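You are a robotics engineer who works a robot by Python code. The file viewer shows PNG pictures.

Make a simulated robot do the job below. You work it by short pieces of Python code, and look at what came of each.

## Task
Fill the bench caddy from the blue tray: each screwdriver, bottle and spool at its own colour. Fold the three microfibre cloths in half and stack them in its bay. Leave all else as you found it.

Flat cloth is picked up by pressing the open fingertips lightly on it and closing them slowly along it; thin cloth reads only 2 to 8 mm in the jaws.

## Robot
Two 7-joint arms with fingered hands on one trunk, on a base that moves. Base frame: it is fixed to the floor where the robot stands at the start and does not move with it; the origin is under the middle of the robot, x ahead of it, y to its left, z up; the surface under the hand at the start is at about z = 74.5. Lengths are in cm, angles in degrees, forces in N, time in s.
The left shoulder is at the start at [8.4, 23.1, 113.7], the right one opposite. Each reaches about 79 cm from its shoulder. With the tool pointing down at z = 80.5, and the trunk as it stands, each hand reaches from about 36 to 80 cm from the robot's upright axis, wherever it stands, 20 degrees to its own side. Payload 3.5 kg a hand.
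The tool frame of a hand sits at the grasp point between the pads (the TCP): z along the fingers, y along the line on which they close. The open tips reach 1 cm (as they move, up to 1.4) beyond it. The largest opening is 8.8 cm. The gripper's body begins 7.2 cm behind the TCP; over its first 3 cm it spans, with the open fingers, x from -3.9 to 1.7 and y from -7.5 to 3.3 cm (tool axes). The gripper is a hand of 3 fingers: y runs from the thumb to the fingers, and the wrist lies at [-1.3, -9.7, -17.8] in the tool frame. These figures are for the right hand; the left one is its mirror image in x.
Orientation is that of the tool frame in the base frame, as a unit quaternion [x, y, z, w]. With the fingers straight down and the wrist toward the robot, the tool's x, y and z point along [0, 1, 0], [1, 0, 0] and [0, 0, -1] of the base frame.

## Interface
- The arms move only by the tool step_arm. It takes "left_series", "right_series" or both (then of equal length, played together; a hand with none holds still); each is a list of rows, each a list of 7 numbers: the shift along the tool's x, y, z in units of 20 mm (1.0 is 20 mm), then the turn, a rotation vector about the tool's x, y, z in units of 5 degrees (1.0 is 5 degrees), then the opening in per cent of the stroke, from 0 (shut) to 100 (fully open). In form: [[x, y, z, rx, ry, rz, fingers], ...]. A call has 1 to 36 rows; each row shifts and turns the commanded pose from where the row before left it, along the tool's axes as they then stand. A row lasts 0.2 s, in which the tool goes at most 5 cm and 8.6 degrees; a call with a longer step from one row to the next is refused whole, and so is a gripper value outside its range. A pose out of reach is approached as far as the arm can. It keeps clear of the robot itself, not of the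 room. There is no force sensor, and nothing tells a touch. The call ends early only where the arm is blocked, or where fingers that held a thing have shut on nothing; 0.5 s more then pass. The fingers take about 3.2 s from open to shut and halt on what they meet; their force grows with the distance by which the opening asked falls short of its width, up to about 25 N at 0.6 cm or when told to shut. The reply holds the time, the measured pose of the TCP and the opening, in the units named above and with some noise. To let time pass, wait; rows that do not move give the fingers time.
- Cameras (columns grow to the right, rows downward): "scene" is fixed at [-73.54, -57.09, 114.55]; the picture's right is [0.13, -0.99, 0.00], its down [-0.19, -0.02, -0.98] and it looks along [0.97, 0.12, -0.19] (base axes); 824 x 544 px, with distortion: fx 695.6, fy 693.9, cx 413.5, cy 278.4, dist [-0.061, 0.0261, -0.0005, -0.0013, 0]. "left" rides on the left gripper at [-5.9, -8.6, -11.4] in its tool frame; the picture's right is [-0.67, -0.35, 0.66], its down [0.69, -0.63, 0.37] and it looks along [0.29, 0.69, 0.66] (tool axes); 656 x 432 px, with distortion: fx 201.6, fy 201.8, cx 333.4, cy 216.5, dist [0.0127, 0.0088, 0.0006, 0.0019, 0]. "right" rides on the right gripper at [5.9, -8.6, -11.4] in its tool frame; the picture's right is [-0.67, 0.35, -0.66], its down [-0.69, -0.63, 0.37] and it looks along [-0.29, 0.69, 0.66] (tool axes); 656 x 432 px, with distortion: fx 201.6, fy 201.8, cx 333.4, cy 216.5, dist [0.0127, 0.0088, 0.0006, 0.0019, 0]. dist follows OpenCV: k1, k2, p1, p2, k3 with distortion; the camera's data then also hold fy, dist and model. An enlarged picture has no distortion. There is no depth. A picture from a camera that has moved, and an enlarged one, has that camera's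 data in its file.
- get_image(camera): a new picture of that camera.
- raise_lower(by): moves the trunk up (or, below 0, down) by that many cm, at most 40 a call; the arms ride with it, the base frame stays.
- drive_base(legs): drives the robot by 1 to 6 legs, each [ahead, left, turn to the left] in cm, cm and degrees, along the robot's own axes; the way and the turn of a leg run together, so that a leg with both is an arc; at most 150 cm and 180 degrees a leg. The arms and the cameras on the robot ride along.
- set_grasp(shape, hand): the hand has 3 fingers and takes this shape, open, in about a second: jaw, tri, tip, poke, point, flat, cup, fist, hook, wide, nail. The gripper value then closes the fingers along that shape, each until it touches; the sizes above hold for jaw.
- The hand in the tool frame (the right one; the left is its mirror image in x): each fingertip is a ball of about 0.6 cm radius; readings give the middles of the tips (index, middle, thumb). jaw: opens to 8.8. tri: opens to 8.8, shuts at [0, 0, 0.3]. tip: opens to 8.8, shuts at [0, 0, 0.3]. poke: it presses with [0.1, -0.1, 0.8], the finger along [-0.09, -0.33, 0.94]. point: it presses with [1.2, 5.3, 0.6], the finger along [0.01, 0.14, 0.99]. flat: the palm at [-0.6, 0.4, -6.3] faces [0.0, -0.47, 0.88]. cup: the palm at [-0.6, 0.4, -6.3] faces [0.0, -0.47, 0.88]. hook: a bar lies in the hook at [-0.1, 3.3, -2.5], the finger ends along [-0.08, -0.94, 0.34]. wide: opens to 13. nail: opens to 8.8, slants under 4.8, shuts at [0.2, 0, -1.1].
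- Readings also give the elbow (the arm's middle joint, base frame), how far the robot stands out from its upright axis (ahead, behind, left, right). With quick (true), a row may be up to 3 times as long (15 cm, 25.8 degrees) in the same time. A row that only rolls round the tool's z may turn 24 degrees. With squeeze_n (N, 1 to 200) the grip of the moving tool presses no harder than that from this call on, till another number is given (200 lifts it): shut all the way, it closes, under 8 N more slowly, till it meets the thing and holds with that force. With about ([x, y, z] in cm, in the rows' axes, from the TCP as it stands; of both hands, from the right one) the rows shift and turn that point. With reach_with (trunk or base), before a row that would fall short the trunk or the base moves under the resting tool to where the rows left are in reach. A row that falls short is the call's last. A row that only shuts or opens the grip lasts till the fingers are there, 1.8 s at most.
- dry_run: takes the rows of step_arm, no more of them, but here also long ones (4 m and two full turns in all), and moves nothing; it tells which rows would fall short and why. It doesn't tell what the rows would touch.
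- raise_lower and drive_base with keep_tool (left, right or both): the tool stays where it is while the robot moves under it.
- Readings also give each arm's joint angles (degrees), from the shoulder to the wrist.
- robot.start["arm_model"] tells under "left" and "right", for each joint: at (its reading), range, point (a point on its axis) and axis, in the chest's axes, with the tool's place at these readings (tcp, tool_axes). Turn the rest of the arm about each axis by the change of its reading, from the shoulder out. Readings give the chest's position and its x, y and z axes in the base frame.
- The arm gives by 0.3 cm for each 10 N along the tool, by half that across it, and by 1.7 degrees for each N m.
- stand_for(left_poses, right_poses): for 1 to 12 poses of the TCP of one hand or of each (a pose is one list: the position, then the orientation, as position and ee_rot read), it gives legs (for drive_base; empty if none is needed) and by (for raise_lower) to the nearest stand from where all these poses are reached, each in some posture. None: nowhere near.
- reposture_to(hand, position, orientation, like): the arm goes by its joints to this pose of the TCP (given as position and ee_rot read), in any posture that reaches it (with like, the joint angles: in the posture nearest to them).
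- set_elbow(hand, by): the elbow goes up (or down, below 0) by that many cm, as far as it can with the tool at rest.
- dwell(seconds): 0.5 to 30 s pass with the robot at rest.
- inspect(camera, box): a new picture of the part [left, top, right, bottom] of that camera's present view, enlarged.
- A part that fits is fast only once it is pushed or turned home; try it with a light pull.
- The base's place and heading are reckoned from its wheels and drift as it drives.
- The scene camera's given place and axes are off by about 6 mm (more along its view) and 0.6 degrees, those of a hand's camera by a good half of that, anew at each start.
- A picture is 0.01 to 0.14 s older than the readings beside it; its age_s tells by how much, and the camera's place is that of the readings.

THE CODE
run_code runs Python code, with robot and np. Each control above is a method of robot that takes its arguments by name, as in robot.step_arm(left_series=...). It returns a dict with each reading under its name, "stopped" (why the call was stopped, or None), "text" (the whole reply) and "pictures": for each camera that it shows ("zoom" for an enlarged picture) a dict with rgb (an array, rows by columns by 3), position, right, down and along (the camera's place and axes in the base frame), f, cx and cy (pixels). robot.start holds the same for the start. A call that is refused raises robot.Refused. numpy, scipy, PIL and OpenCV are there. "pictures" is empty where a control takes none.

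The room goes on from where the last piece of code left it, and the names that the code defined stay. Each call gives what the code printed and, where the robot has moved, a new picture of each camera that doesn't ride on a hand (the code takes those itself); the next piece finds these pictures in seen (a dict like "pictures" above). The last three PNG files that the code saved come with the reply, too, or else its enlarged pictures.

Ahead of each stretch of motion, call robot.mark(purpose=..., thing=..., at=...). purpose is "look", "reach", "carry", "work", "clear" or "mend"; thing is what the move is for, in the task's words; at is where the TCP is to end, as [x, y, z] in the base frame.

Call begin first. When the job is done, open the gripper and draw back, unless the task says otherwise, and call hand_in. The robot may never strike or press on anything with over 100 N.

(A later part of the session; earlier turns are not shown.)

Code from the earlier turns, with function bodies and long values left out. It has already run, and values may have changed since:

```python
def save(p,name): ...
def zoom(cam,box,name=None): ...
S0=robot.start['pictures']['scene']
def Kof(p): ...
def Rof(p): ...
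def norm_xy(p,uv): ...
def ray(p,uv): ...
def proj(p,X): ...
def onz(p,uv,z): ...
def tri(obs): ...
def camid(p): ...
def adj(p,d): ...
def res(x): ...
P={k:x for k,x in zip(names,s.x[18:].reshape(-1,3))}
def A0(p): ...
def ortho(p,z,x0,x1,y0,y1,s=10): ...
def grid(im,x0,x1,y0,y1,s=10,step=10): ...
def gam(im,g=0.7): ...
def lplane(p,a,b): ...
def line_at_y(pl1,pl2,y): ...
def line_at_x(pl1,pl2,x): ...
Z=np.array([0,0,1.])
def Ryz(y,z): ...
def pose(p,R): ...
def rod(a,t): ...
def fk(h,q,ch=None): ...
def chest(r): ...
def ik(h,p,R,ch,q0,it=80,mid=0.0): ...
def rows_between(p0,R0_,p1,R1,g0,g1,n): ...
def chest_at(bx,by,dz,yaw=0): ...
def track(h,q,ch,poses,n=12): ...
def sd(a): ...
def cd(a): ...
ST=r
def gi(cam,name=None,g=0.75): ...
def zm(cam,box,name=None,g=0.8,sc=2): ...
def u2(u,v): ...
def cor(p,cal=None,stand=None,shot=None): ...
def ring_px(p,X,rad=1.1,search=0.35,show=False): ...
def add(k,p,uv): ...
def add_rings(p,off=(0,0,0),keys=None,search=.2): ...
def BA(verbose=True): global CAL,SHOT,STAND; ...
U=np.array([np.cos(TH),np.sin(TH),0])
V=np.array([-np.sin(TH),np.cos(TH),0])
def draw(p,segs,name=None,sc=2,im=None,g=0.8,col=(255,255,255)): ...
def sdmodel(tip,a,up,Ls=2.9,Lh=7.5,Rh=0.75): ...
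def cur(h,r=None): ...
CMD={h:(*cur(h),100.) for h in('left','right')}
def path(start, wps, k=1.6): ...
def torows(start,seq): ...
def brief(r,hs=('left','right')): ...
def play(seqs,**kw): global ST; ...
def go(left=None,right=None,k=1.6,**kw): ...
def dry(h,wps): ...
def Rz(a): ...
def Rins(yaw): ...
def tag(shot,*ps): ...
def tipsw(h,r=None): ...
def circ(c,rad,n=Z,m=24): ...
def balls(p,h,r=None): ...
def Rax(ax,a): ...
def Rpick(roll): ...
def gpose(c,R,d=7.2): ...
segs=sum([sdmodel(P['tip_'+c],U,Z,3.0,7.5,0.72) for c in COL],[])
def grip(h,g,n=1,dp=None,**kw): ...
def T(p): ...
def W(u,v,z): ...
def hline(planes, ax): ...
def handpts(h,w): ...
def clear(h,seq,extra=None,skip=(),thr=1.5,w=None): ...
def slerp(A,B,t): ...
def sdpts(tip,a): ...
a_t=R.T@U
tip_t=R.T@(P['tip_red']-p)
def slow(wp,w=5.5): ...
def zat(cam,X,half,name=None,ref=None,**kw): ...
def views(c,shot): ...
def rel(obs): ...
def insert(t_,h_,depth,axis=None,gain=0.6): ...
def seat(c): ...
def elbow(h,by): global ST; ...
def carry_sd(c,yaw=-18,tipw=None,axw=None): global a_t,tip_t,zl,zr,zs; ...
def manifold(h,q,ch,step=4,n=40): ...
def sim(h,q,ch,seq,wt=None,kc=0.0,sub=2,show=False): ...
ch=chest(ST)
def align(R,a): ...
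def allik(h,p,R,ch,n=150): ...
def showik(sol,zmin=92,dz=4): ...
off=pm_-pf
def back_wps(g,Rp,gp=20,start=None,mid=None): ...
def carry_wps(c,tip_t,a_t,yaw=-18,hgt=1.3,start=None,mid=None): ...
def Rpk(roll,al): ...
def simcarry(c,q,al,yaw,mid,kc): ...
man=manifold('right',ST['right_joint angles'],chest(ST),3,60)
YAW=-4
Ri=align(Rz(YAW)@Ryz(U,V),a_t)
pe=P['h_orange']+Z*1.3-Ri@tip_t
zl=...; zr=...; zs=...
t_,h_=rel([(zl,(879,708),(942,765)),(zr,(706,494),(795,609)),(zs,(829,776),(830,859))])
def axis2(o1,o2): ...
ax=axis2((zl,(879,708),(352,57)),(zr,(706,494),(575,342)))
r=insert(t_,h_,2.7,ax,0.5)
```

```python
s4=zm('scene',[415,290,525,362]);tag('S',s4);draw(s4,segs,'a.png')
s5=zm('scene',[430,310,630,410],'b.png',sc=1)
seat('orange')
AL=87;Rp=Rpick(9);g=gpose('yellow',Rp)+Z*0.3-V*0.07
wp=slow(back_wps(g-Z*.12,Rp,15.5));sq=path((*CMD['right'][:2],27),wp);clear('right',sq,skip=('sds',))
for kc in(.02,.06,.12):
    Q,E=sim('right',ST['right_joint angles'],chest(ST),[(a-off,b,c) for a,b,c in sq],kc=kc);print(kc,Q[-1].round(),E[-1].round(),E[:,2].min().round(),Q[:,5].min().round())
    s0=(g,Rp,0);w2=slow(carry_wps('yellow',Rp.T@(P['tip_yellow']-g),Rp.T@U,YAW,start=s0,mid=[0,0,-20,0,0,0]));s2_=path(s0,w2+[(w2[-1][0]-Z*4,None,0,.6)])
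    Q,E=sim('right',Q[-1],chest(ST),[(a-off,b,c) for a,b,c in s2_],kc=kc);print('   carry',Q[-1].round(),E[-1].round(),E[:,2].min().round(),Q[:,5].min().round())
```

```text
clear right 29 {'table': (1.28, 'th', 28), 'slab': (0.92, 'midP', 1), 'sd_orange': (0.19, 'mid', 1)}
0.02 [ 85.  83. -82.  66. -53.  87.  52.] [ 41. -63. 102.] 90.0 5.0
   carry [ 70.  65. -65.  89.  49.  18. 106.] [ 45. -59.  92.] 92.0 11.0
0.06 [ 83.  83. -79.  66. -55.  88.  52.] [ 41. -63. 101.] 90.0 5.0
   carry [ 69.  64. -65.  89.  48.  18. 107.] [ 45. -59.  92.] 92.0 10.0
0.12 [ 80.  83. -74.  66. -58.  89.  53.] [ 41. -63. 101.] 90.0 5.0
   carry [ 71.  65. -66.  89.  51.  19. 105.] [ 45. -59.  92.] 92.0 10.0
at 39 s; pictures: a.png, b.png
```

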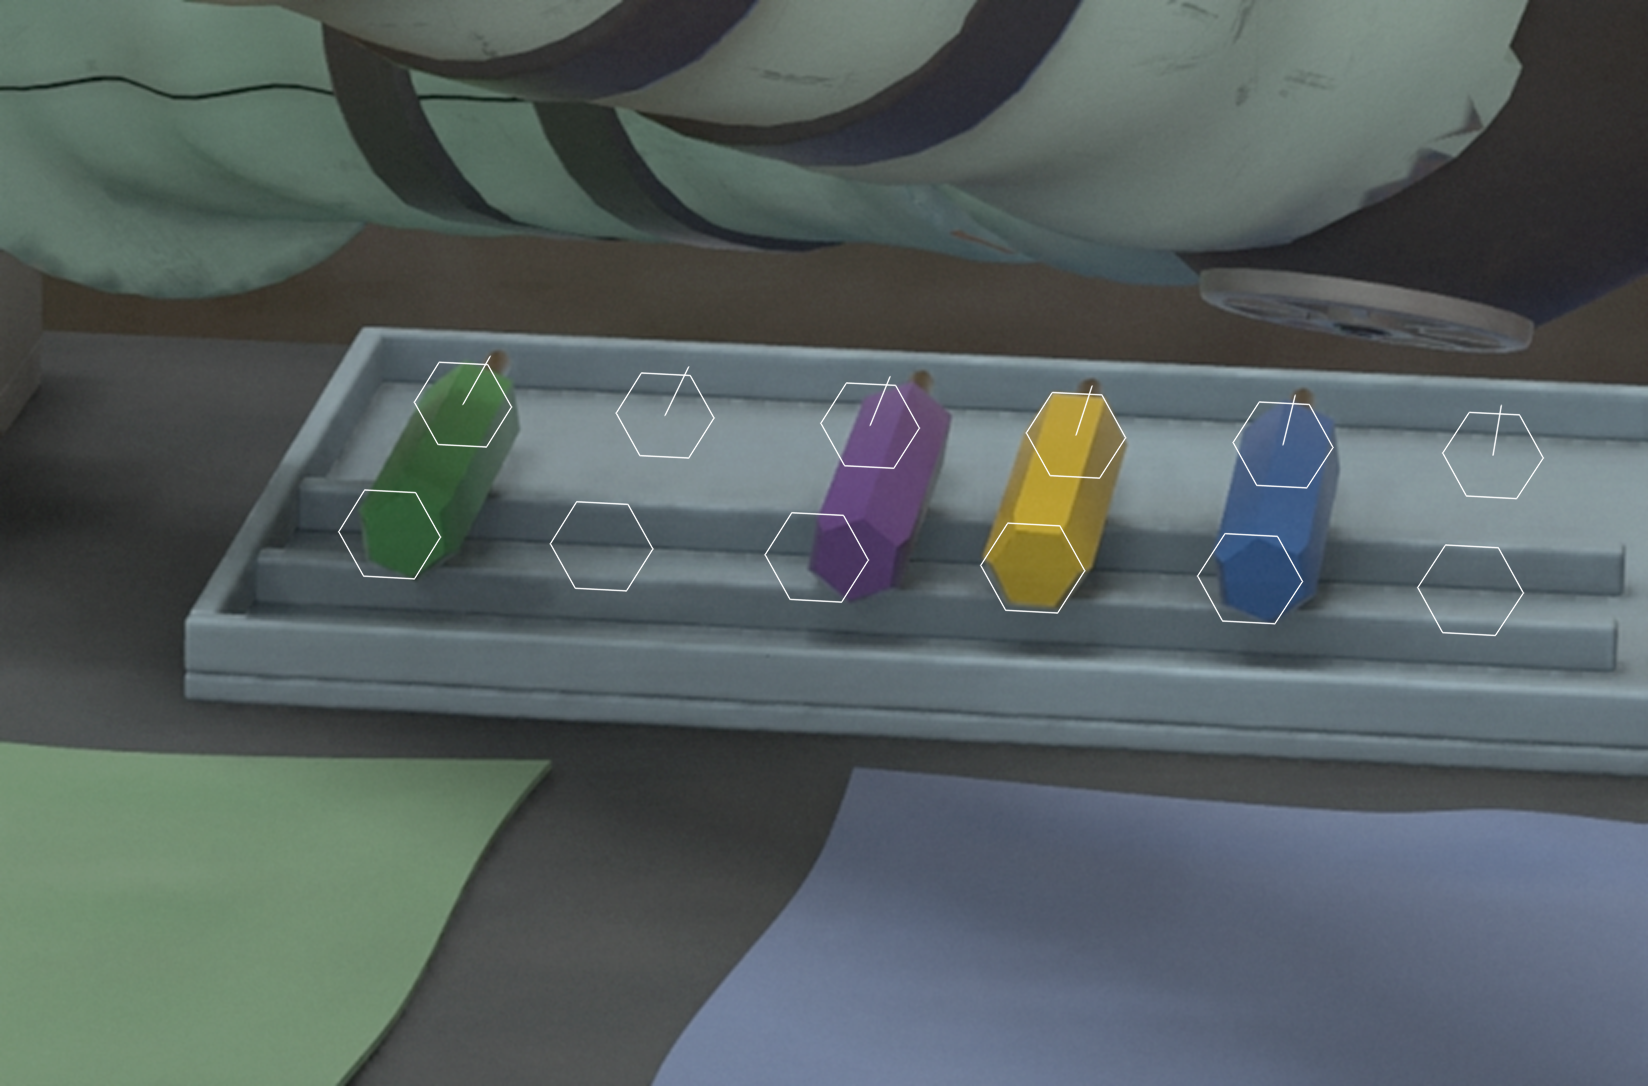

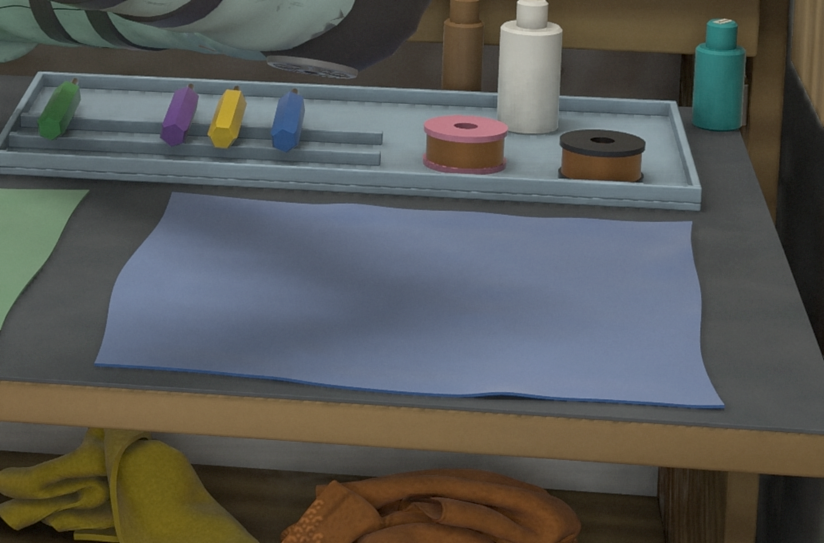

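```python
AL=85;Rp=Rpick(9);g=gpose('yellow',Rp)+Z*0.3-V*0.1
wp=slow(back_wps(g-Z*.12,Rp,15.5))
robot.mark(purpose='clear',thing='orange screwdriver',at=[float(a) for a in wp[0][0]])
grip('right',25,1)
robot.mark(purpose='reach',thing='yellow screwdriver',at=[float(a) for a in g])
r=go(right=wp)
s3=zm('scene',[430,280,540,352]);tag('S',s3);draw(s3,segs,'a.png');print(tipsw('right'))
```

```text
t=40.4 stopped=None
 right p=[ 79.29 -23.83  83.16] err=[ 0.08 -0.04  0.02] rot=[ 0.31 -0.12 -0.01] w=2.04 q=[ 67.  60. -56.  91.  33.   5. 121.] elbow=[44.7, -57.5, 90.0] 
 chest [19.15, -13.62, 100.16]
t=46.3 stopped=None
 right p=[ 69.15 -53.16  77.03] err=[ 0.11 -0.18 -0.04] rot=[-0.04  0.05 -0.12] w=1.50 q=[ 84.  84. -82.  68. -52.  84.  52.] elbow=[40.3, -63.0, 101.7] 
 chest [19.14, -13.69, 100.16]
[[ 68.78 -51.85  76.85]
 [ 70.13 -51.88  77.08]
 [ 69.15 -54.36  76.61]]
at 46 s; pictures: scene, a.png
```

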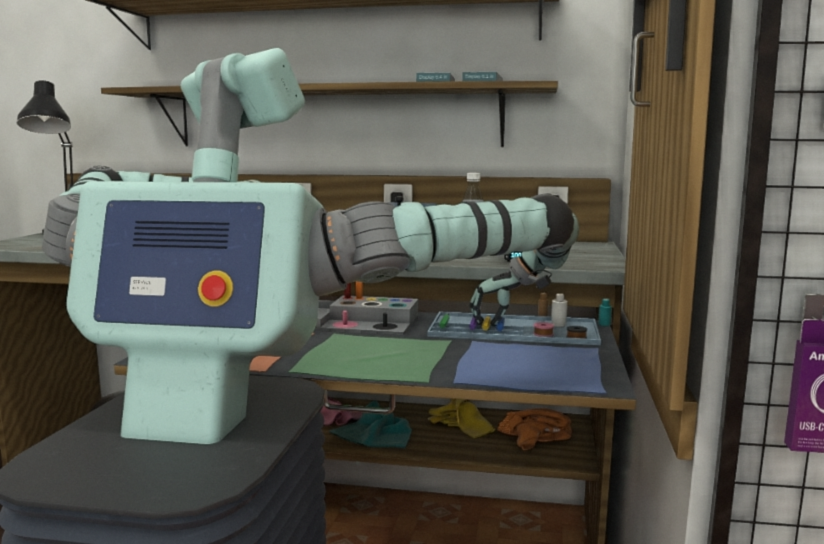

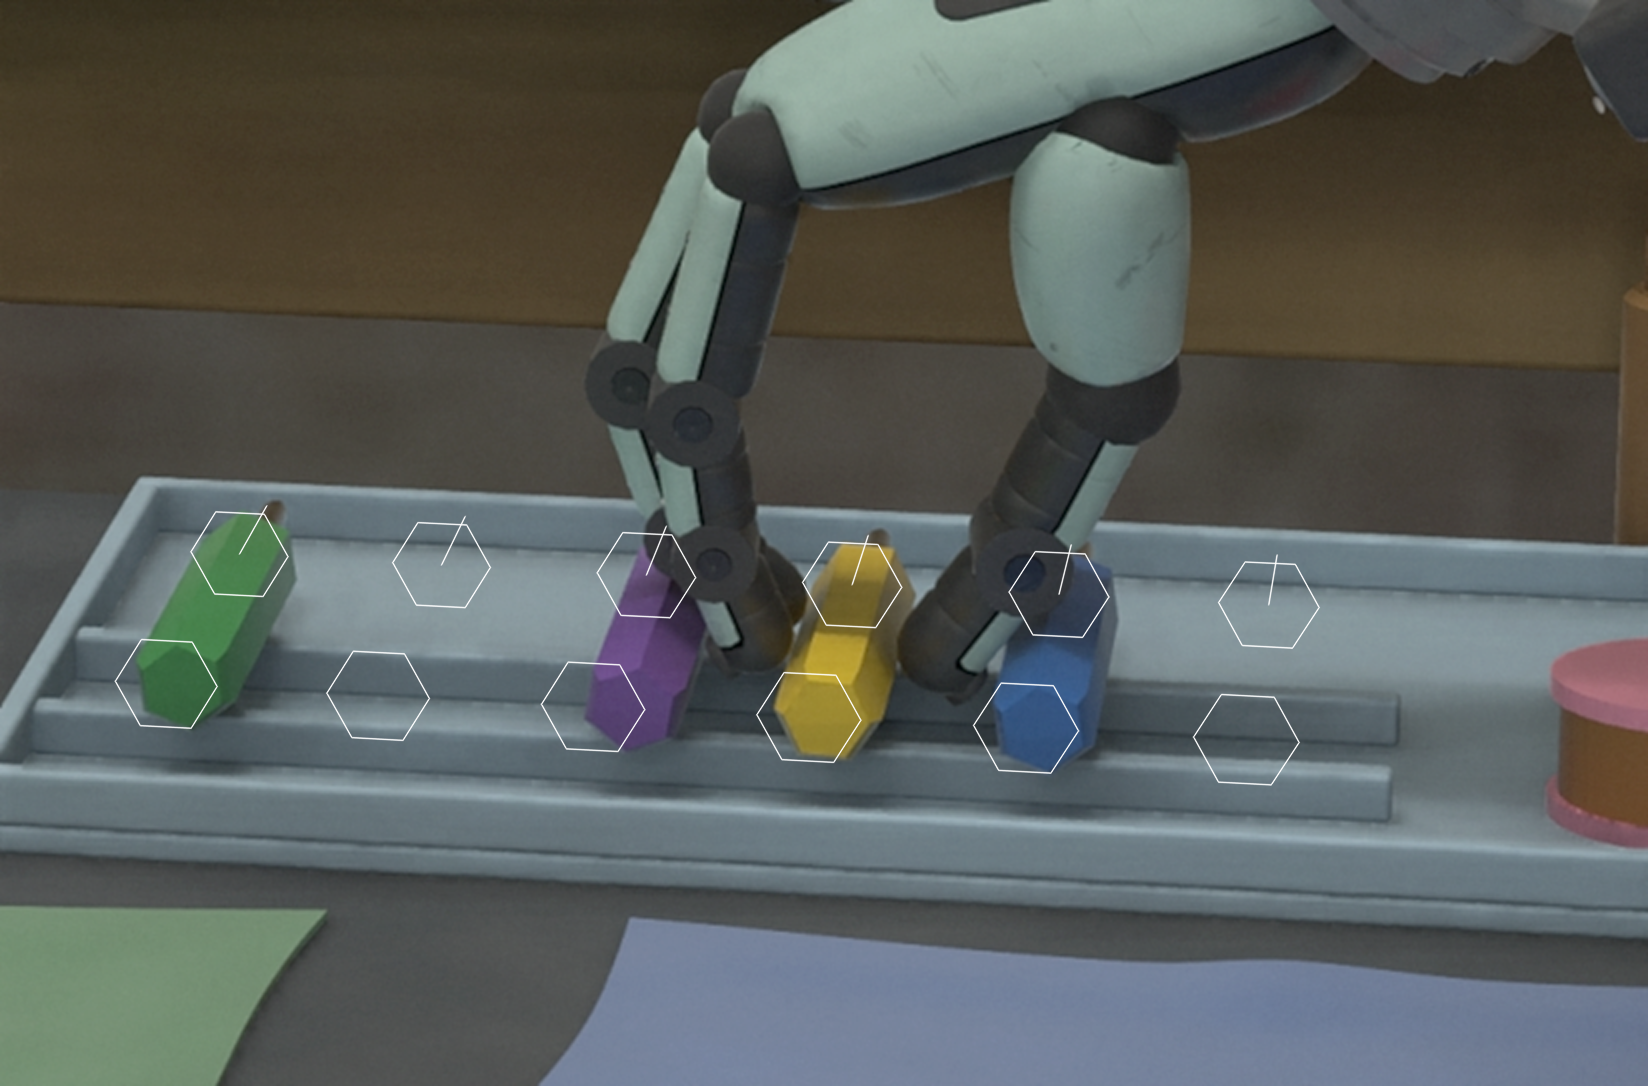

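```python
r=grip('right',0,2,dp=-Z*0.2,squeeze_n=12);print(r['right_fingertips'])
def carry_sd(c,tipw,axw=None,mid=[0,0,-20,0,0,0]):
    global tip_t,a_t,zl,zr,zs
    p,R=cur('right');a_t=R.T@(U if axw is None else axw);tip_t=R.T@(tipw-p)
    wp=slow(carry_wps(c,tip_t,a_t,YAW,mid=mid));sq=path(CMD['right'],wp);clear('right',sq[6:],sdpts(tip_t,a_t),w=1.3,thr=1.2)
    mz=[sim('right',ST['right_joint angles'],chest(ST),[(a-off,b,c_) for a,b,c_ in sq],kc=kc)[1][:,2].min() for kc in(.03,.12)];print('elbow min',mz)
    if min(mz)<88: print('NOT MOVED');return
    robot.mark(purpose='carry',thing=c+' screwdriver',at=[float(a) for a in wp[-1][0]-Z*4.1])
    r=go(right=wp);print(r['right_fingertips'])
    zl,zr,zs=views(c,c)
if 0.8<r['right_width']<1.6: carry_sd('yellow',P['tip_yellow']-V*0.2)
```

```text
t=47.3 stopped=None
 right p=[ 69.17 -53.12  76.87] err=[ 0.13 -0.14  0.  ] rot=[-0.04  0.05 -0.12] w=1.21 q=[ 84.  84. -82.  68. -52.  84.  51.] elbow=[40.4, -62.9, 101.6] 
 chest [19.11, -13.67, 100.17]
[[0.51, 0.99, 0.33], [-0.9, 1.09, 0.25], [0.06, -1.13, 0.2]]
clear right 22 {'slab': (0.93, 'midP', 21), 'block': (1.11, 'obj0', 21)}
elbow min [np.float64(94.64441400105413), np.float64(94.64154095349453)]
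t=53.9 stopped=None
 right p=[ 79.33 -26.83  87.16] err=[ 0.07 -0.12 -0.02] rot=[-0.09 -0.06  0.05] w=1.12 q=[ 75.  68. -66.  93.  51.  12. 110.] elbow=[44.5, -59.5, 95.0] 
 chest [19.16, -13.63, 100.16]
[[0.51, 0.99, 0.33], [-0.9, 1.09, 0.25], [-0.02, -1.18, 0.22]]
at 54 s; pictures: scene, a.png, b.png, c.png
```

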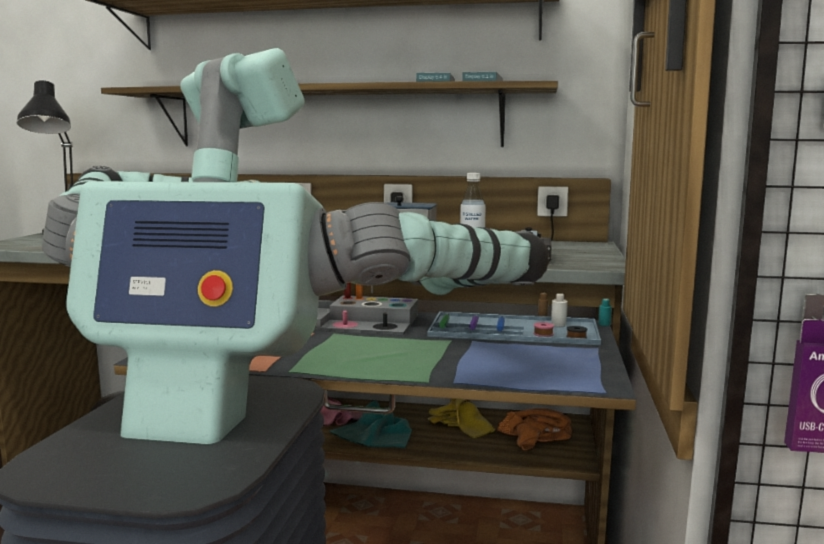

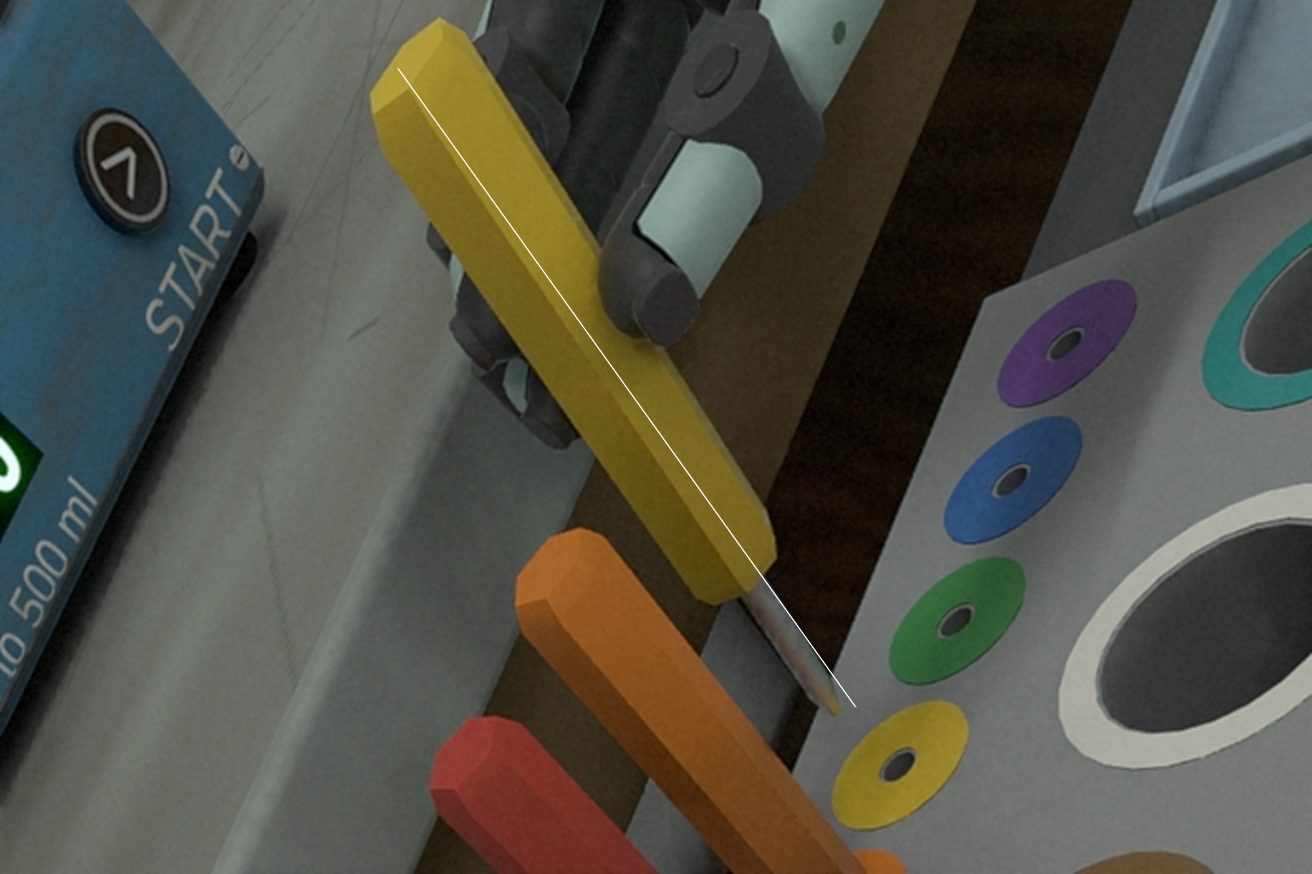

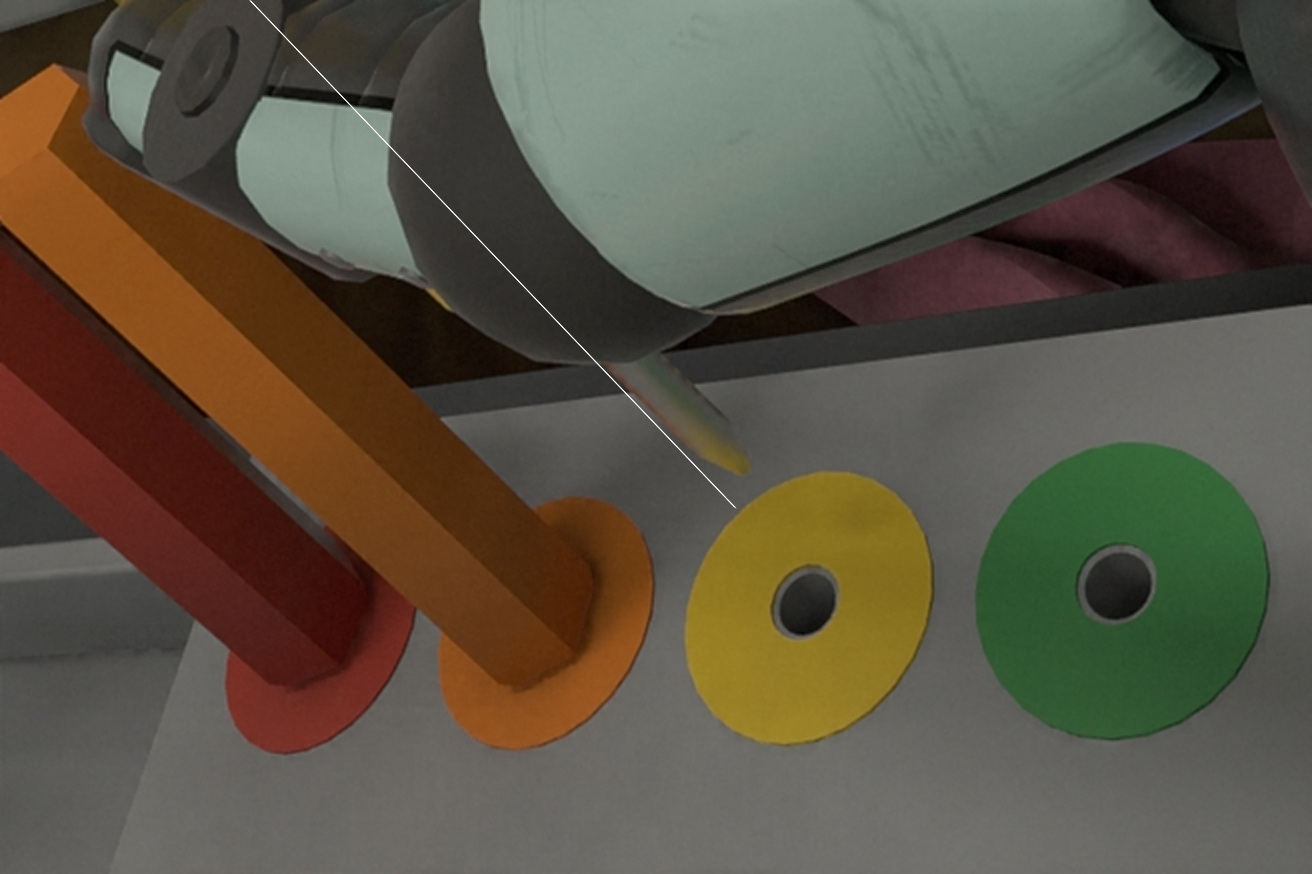

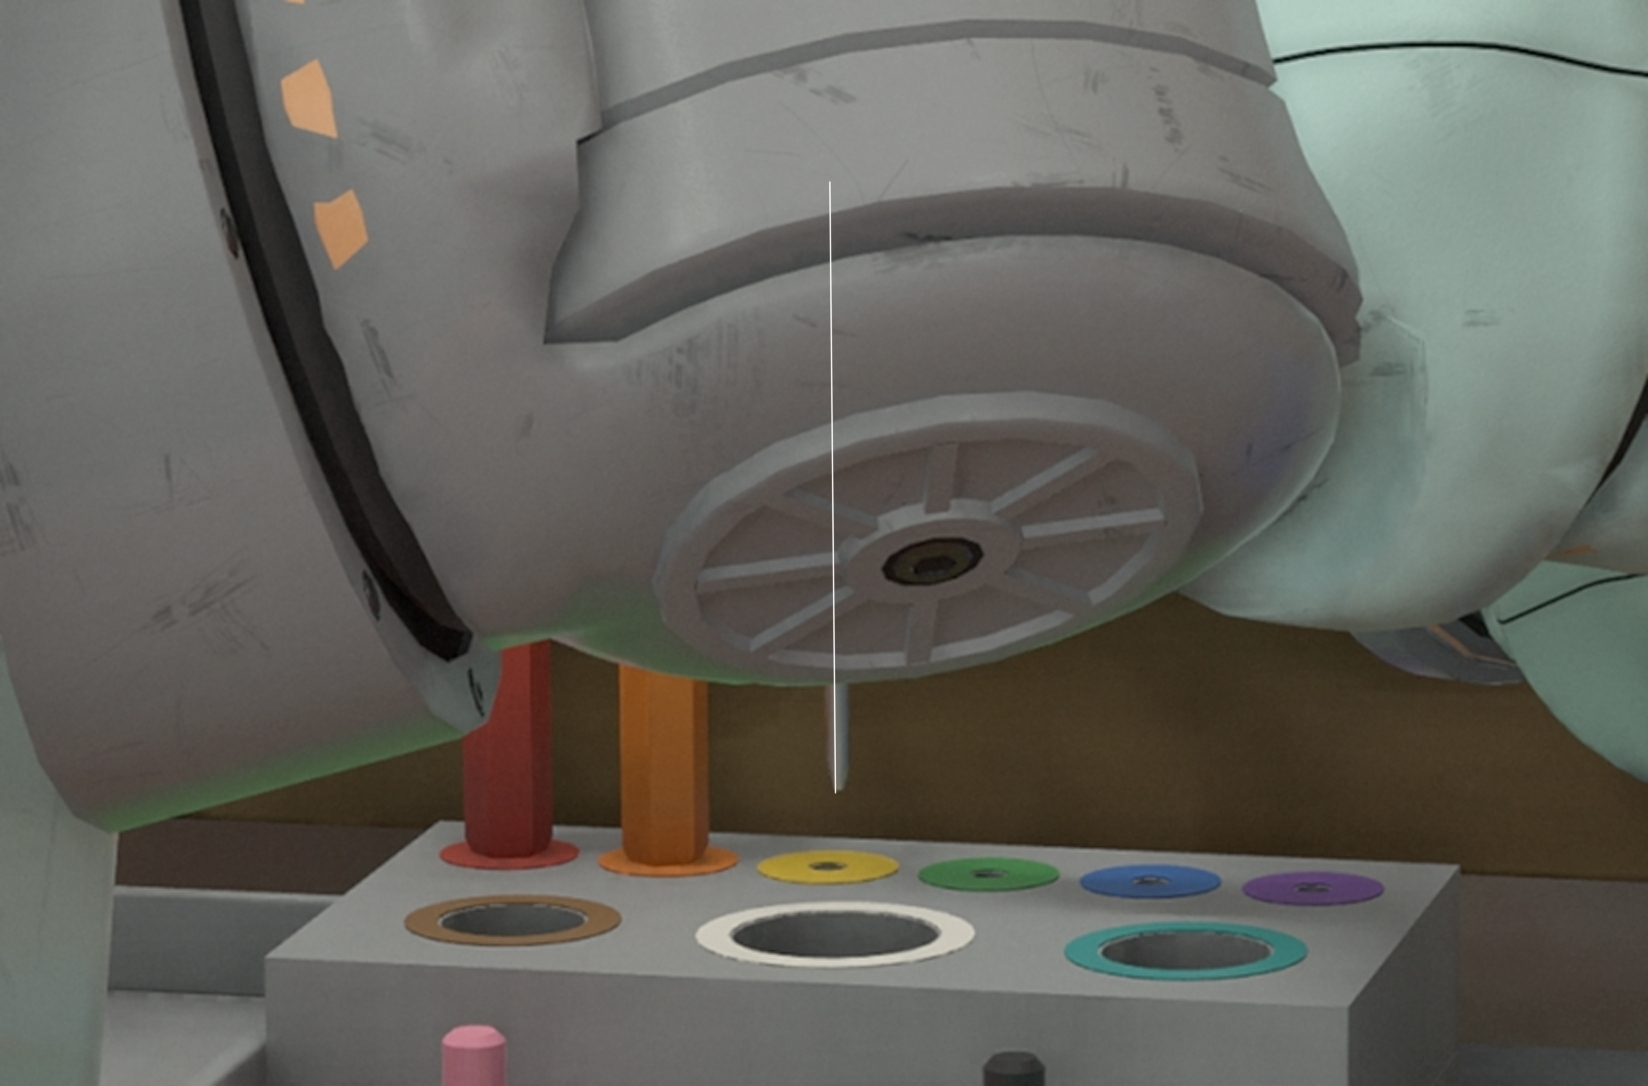

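```python
t_,h_=rel([(zl,(835,712),(899,765)),(zr,(743,468),(806,602)),(zs,(839,790),(828,866))])
ax=axis2((zl,(835,712),(407,62)),(zr,(743,468),(636,358)))
ax=axis2((zl,(835,712),(407,62)),(zs,(839,790),(837.5,690)))
o,d=ray(cor(S0),(440,293.5));low=o+d*(68-o[0])/d[0];print('wrist low',low)
if low[2]-4.0>77.8:
    r=insert(t_,h_,2.7,ax,0.7);print(r['right_fingertips'])
    zat('left',[P['h_yellow'],P['h_yellow']+Z*8],60,'b.png');
    s4=zm('scene',[415,290,525,362]);tag('S',s4);draw(s4,segs,'a.png')
```

```text
tip [ 79.71 -26.47  79.95] [0.02 0.01 0.02] hole [ 79.23 -26.37  78.69] [0.02 0.02 0.03] d [ 0.48 -0.1   1.26]
axis [-2.03 -0.97]
axis [-2.78 -0.11]
wrist low [ 68.   -43.3   82.98]
STOPPED time: 55.9
left_position: [74.09, -8.96, 84.46]
left_ee_rot: [0.889, 0.457, -0.001, 0.0]
left_width: 8.77
left_shape: jaw
left_fingertips: [[-0.49, 4.89, 0.18], [0.87, 4.96, 0.31], [-0.01, -5.05, 0.04]]
left_joint angles: [109.4, 55.4, -81.7, 97.6, 92.7, -61.7, 55.3]
left_elbow: [52.1, 22.6, 105.3]
right_position: [79.07, -26.81, 83.2]
right_ee_rot: [0.56, 0.482, 0.495, -0.458]
right_width: 0.0
right_shape: jaw
right_fingertips: [[0.56, 0.45, 0.37], [-0.93, 0.26, 0.4], [-0.03, -0.49, 0.22]]
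right_joint angles: [71.8, 65.9, -67.0, 90.3, 49.8, 14.9, 108.6]
right_elbow: [44.5, -59.0, 93.1]
right joints allow a turn about the tool's z of: [50.0, -80.0]
trunk travel left (down, up): [-9.4, 36.1]
robot x, y, heading: [11.82, -13.53, -0.4]
stands out: [71.0, 24.0, 43.0, 52.0]
chest position: [19.16, -13.65, 100.16]
chest axes: [[0.9408, -0.0042, -0.3391], [0.0047, 1.0, 0.0008], [0.3391, -0.0024, 0.9408]]
stopped in row 8 (right hand): the held thing left the tool; the commanded pose is now the measured one
t=55.9 stopped=stopped in row 8 (right hand): the held thing left the tool; the commanded pose is now the measured one
 right p=[ 79.07 -26.81  83.2 ] err=[0. 0. 0.] rot=[0. 0. 0.] w=0.00 q=[ 72.  66. -67.  90.  50.  15. 109.] elbow=[44.5, -59.0, 93.1] 
 chest [19.16, -13.65, 100.16]
[[0.56, 0.45, 0.37], [-0.93, 0.26, 0.4], [-0.03, -0.49, 0.22]]
at 56 s; pictures: scene, b.png, a.png
```

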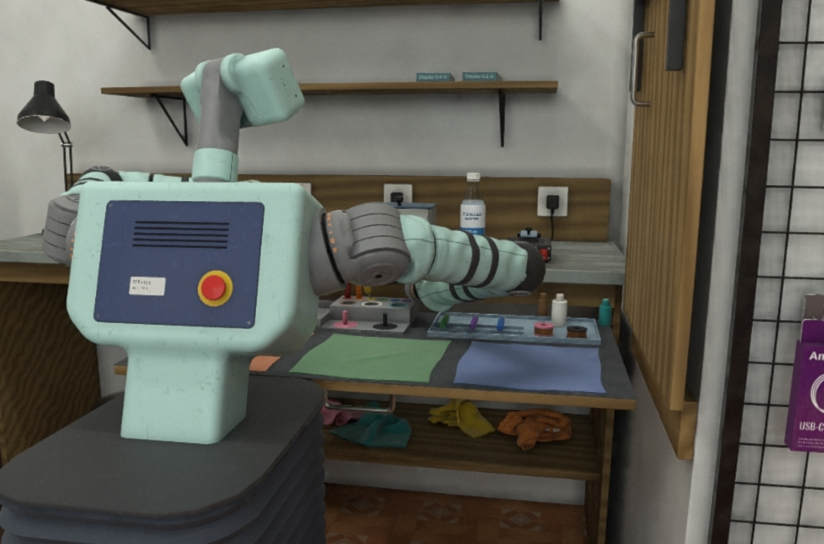

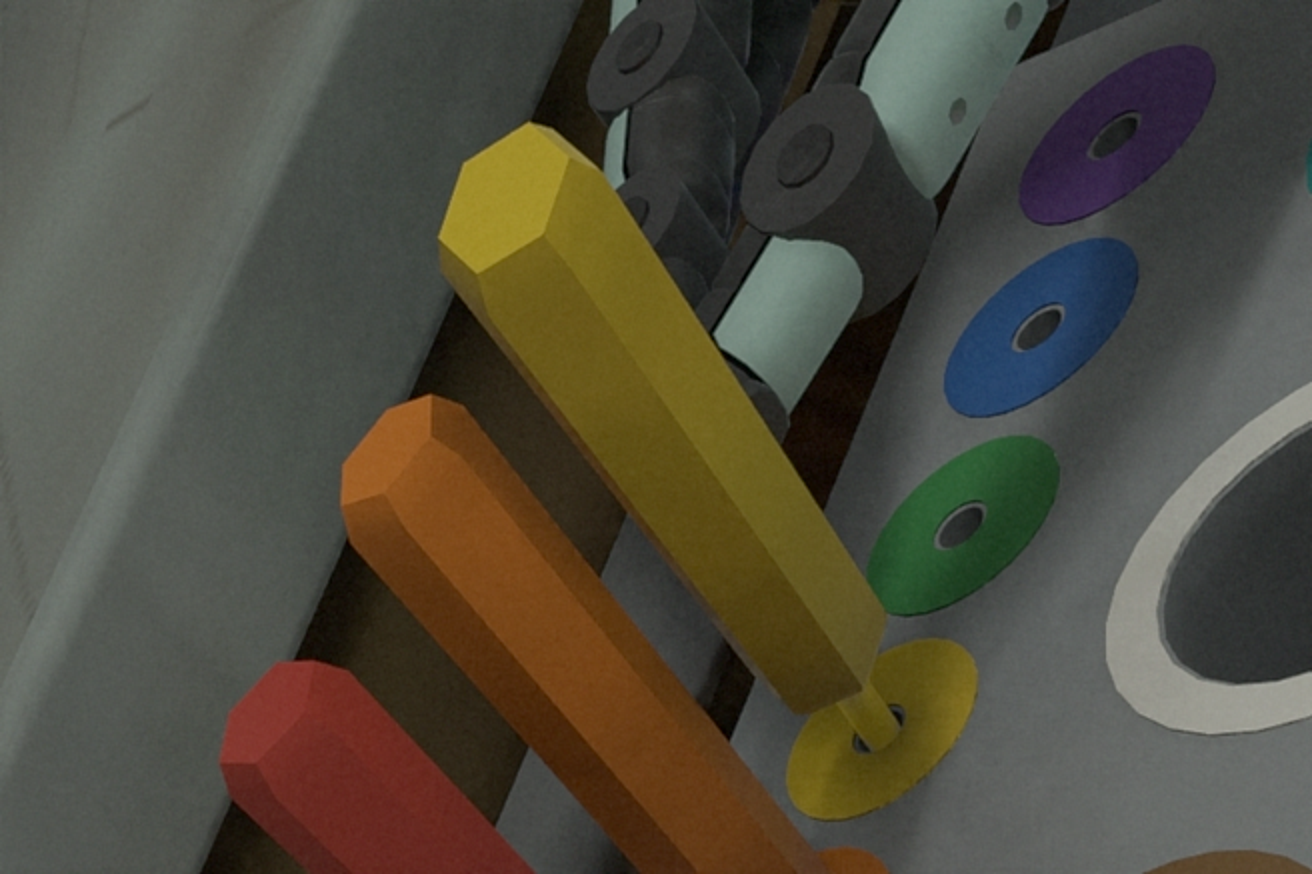

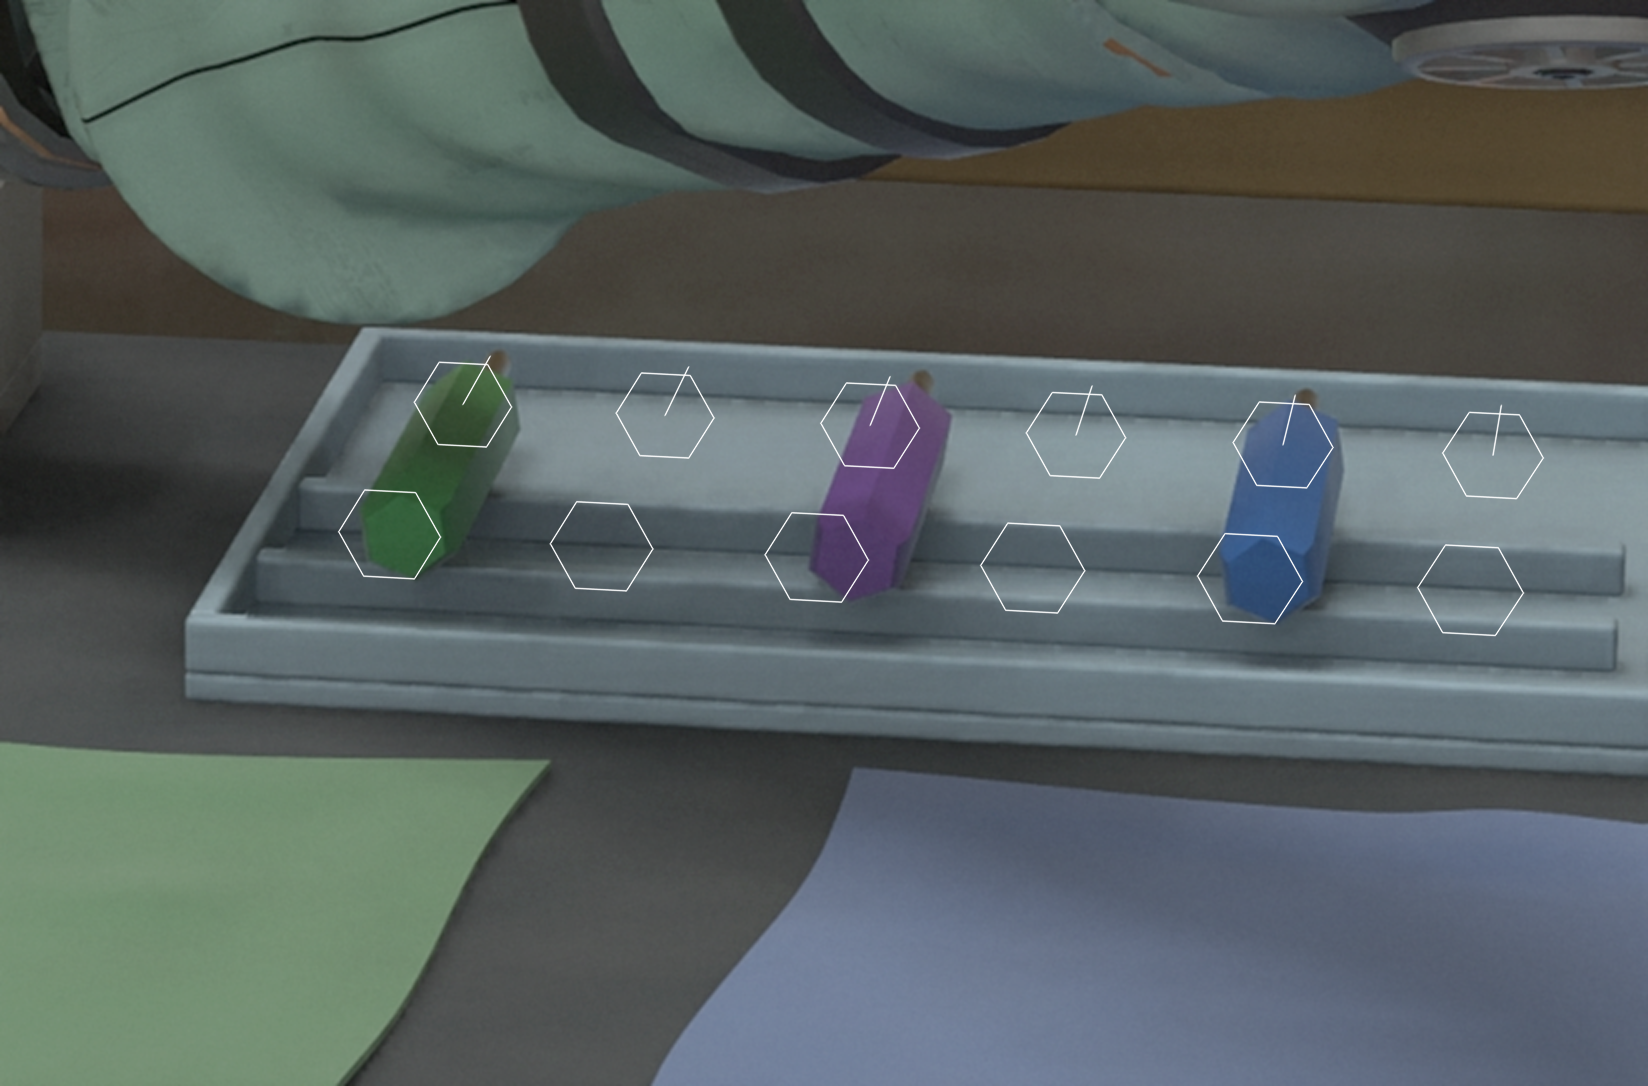

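```python
X=[P['h_yellow']-Z,P['h_yellow']+Z*9]
zl=zat('left',X,60,'a.png');zr=zat('right',X,70,'b.png');zs=zat('scene',X,60,'c.png');tag('Ly2',zl);tag('Ry2',zr);tag('S',zs)
print(tipsw('right'))
```

```text
[[ 79.58 -26.45  83.71]
 [ 79.33 -26.52  82.23]
 [ 78.61 -26.54  83.17]]
at 56 s; pictures: a.png, b.png, c.png
```

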